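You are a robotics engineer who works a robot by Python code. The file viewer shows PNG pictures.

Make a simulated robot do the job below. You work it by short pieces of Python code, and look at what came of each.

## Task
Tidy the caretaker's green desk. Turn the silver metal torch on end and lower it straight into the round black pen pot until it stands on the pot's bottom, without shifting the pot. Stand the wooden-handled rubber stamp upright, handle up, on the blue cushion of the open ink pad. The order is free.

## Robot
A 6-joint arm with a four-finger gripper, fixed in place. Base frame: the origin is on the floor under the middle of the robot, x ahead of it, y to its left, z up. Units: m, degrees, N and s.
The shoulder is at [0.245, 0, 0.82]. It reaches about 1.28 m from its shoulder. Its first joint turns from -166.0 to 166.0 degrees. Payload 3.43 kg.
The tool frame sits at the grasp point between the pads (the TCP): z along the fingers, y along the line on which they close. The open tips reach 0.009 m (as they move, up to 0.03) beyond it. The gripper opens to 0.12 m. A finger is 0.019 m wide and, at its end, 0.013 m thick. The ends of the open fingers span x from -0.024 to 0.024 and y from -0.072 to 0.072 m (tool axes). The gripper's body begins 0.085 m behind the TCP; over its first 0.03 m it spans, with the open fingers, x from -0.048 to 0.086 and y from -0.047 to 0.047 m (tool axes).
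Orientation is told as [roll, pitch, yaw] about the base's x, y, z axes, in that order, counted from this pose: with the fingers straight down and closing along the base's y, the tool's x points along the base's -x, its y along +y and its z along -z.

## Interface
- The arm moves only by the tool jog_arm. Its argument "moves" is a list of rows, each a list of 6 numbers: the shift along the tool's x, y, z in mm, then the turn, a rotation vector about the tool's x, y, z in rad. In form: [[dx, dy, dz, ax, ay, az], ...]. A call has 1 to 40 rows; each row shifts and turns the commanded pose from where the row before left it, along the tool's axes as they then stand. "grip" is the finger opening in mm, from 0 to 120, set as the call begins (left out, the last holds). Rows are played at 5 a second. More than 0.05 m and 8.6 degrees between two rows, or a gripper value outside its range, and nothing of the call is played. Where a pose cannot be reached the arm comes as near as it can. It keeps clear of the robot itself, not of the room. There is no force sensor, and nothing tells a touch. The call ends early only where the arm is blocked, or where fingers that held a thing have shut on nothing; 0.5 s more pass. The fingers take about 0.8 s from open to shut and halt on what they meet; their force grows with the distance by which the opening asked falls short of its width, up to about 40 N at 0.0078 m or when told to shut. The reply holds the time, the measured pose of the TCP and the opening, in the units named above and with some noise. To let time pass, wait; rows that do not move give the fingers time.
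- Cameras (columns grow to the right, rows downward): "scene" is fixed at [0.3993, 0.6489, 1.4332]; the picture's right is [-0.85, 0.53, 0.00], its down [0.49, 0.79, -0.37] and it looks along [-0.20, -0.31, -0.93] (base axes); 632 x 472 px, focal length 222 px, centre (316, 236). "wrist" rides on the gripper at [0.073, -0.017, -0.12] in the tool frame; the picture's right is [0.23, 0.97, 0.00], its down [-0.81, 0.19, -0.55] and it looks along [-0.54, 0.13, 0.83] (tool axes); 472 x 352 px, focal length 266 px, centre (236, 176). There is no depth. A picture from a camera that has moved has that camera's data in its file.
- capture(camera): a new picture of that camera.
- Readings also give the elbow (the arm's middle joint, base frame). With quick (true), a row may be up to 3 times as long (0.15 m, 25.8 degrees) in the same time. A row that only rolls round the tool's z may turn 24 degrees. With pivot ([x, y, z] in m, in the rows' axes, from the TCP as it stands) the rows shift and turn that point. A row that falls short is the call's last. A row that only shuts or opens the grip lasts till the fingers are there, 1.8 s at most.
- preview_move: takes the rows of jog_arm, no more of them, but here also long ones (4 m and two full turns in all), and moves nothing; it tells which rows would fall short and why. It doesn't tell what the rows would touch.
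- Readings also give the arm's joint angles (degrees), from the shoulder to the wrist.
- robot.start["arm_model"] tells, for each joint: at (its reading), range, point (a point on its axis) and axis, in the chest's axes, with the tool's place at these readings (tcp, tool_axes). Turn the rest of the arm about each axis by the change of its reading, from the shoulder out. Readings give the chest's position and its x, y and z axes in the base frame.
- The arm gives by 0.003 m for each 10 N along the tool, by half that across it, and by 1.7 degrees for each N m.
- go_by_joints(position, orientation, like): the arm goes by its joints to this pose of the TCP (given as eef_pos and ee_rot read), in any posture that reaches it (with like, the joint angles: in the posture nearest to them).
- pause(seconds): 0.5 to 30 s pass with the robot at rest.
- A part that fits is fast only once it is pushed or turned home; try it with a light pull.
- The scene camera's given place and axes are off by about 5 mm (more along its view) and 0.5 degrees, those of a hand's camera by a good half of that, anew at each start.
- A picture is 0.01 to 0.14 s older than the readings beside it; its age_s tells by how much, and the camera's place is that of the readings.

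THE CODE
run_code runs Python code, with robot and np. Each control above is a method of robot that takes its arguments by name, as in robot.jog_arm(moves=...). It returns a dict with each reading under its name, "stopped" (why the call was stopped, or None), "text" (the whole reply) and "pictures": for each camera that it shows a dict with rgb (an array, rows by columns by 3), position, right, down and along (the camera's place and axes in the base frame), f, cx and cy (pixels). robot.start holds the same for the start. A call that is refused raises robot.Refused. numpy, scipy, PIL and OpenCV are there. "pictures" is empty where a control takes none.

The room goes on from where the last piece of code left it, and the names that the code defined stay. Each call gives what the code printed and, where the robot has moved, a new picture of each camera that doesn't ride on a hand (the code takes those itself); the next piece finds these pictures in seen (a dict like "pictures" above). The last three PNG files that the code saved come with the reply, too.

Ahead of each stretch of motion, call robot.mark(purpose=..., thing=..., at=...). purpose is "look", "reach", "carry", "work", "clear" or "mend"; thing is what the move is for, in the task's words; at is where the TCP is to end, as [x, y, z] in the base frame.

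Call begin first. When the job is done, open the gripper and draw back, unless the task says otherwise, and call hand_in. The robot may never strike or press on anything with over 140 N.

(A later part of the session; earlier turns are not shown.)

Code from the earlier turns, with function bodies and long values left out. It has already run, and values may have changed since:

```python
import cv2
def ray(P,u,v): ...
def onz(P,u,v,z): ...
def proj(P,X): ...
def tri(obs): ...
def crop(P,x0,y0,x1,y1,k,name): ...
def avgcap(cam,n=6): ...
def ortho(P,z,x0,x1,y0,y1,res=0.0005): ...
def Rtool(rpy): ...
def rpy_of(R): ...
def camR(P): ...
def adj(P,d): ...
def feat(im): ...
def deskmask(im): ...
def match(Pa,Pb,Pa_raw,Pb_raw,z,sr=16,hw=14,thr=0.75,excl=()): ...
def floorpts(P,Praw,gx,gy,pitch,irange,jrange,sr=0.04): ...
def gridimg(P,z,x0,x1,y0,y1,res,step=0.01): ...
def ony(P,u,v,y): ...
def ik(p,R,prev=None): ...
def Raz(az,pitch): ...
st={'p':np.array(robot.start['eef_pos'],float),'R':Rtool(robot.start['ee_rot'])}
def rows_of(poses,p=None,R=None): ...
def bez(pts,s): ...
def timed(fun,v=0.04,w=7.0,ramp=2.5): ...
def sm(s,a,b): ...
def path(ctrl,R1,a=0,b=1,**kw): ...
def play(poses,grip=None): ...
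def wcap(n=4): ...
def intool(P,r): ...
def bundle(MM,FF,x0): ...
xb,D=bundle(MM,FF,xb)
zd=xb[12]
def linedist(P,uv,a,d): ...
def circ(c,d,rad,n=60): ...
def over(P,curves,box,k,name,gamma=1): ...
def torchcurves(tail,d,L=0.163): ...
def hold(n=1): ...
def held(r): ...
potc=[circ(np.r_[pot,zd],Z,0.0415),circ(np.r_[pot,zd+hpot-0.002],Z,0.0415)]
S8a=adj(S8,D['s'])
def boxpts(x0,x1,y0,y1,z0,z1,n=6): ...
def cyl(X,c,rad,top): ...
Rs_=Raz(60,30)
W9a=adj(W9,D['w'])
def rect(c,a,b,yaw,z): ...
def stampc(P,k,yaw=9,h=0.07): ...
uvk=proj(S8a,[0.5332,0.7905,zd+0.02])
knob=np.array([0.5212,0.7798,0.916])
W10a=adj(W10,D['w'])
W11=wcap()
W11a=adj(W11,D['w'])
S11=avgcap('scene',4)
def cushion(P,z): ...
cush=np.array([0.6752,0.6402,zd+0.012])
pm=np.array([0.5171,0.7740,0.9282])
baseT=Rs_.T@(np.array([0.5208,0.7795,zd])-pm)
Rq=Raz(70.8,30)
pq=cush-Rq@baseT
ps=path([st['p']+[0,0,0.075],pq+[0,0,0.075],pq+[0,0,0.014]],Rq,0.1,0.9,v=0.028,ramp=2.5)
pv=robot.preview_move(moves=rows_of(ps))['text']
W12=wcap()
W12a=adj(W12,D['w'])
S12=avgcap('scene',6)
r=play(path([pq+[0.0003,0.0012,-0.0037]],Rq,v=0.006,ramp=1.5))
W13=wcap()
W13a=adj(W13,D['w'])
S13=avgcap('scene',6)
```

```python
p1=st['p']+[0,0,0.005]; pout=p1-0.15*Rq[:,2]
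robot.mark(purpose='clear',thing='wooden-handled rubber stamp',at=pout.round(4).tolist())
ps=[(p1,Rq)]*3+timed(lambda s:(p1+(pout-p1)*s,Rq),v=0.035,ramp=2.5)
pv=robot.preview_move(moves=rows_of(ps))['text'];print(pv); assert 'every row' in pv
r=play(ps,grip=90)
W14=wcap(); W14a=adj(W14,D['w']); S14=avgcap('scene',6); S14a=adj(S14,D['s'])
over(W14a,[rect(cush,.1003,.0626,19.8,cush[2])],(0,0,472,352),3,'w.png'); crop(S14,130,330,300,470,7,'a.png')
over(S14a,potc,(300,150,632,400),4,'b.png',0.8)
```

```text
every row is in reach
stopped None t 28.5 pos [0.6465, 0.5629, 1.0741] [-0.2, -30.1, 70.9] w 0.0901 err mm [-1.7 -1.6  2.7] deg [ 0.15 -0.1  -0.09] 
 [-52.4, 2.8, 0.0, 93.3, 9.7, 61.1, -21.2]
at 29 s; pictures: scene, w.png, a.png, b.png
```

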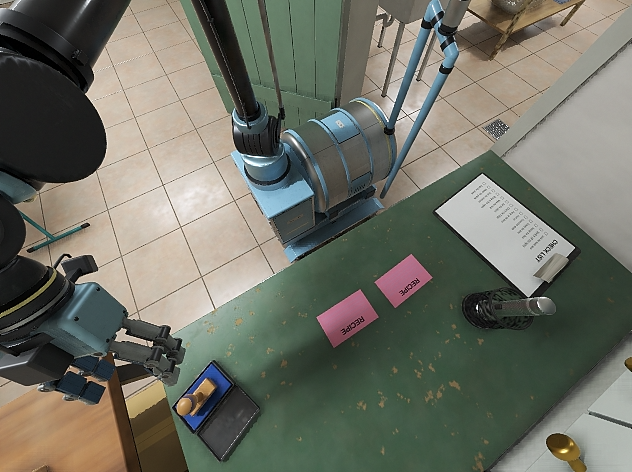

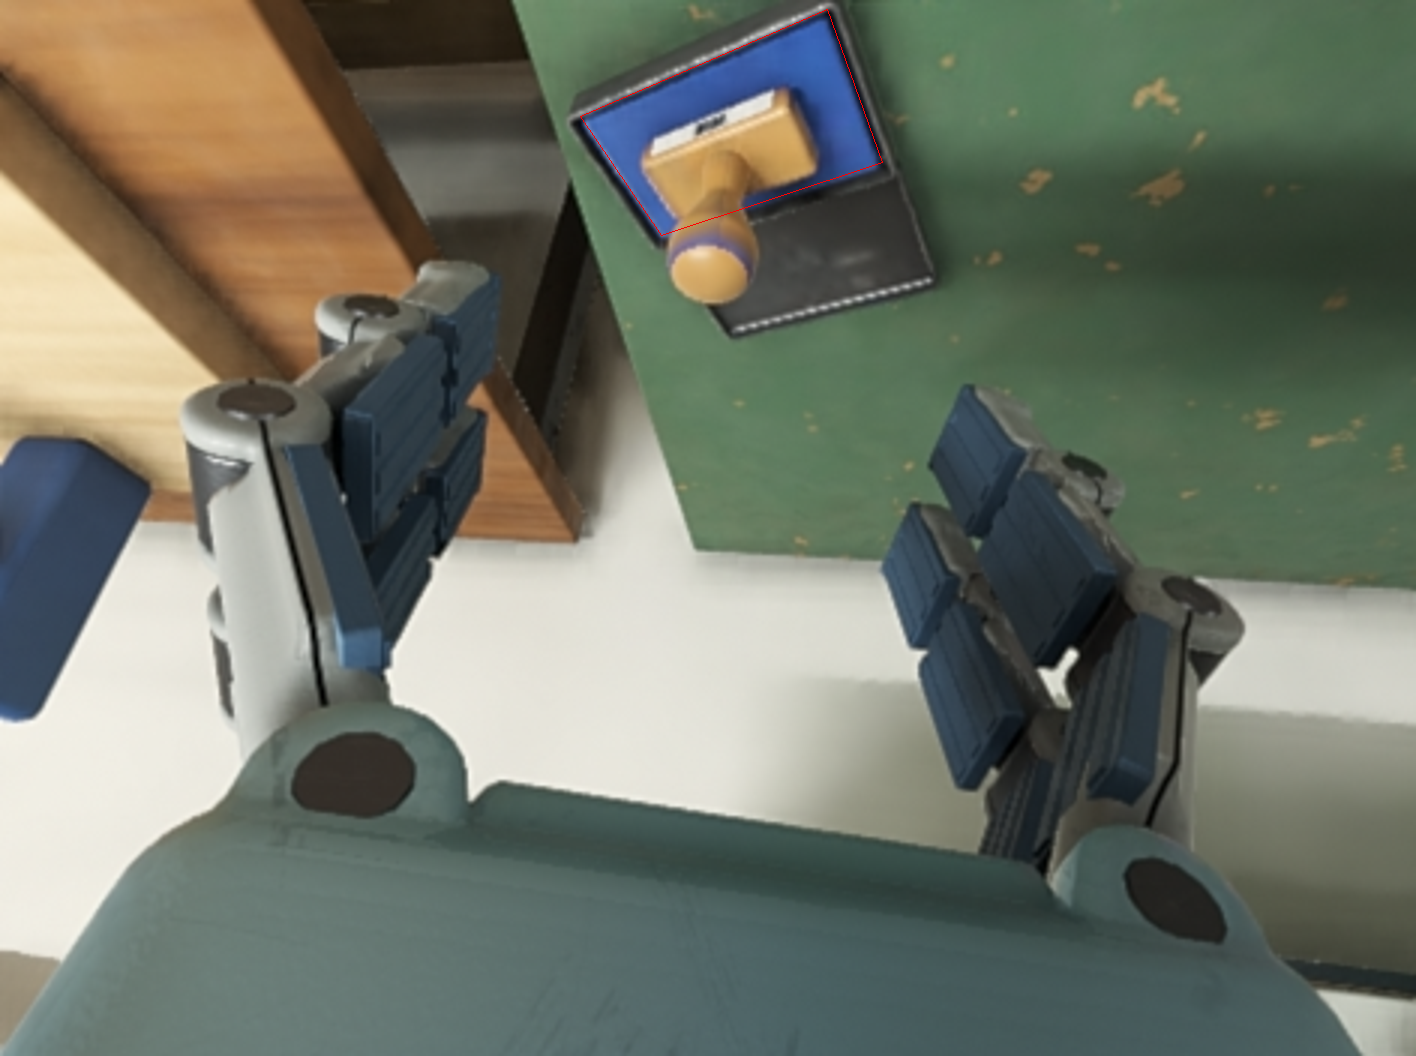

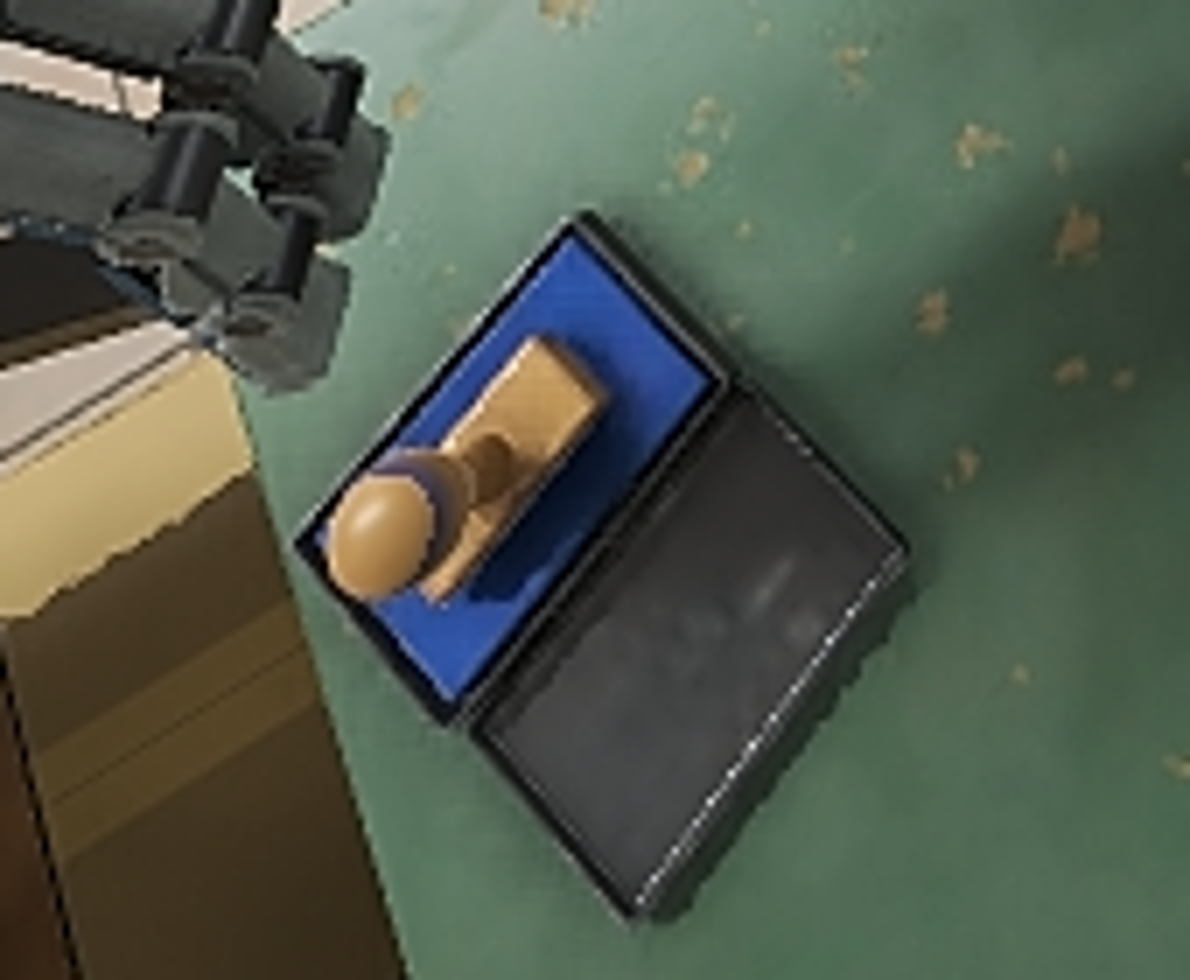

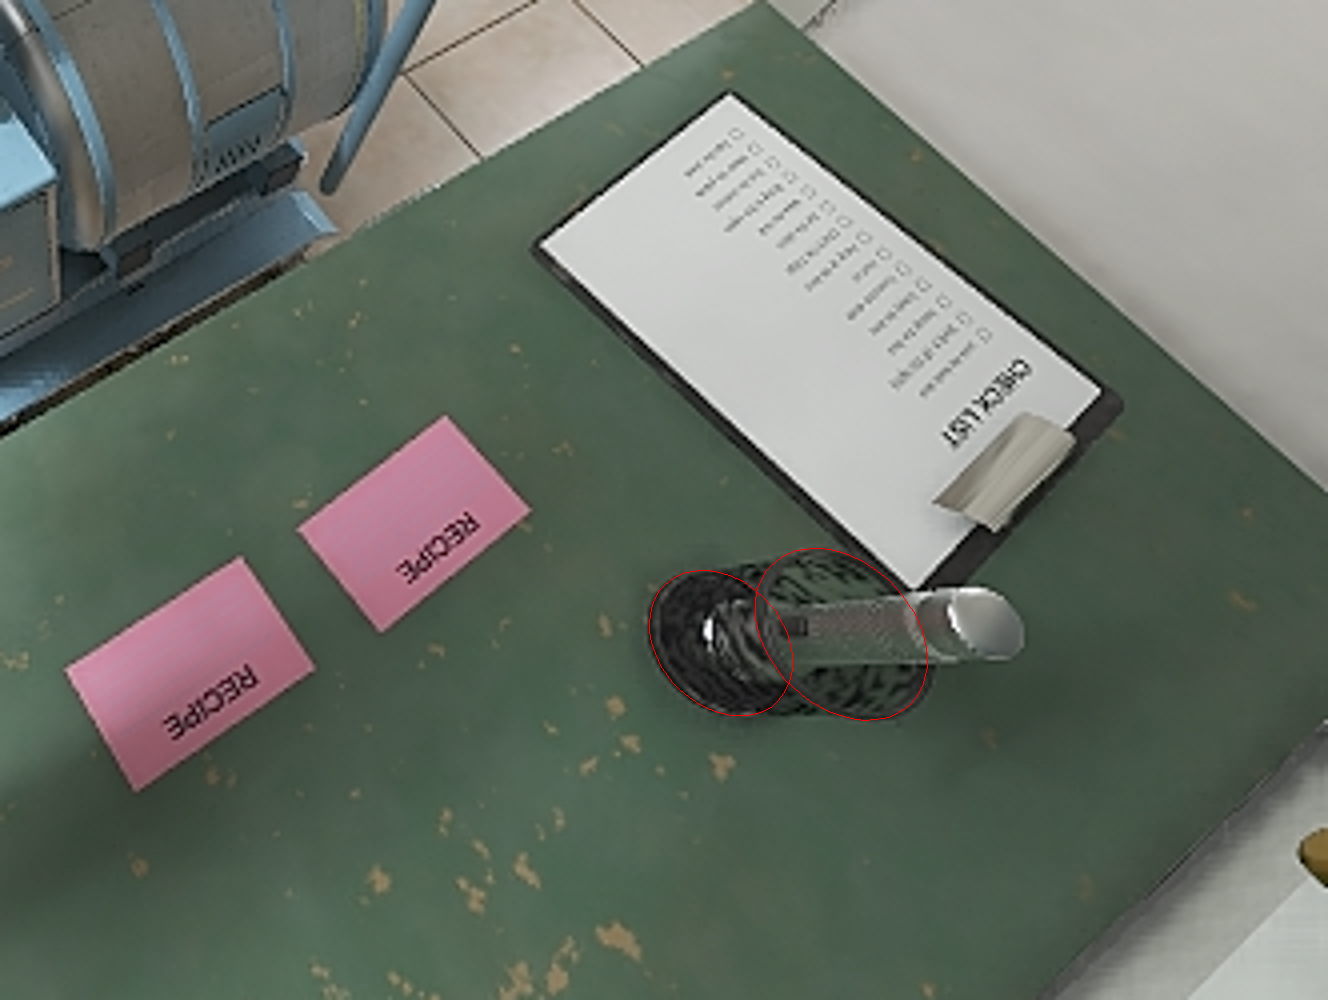

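Request:
hand_in()

```text
Handed in.
```

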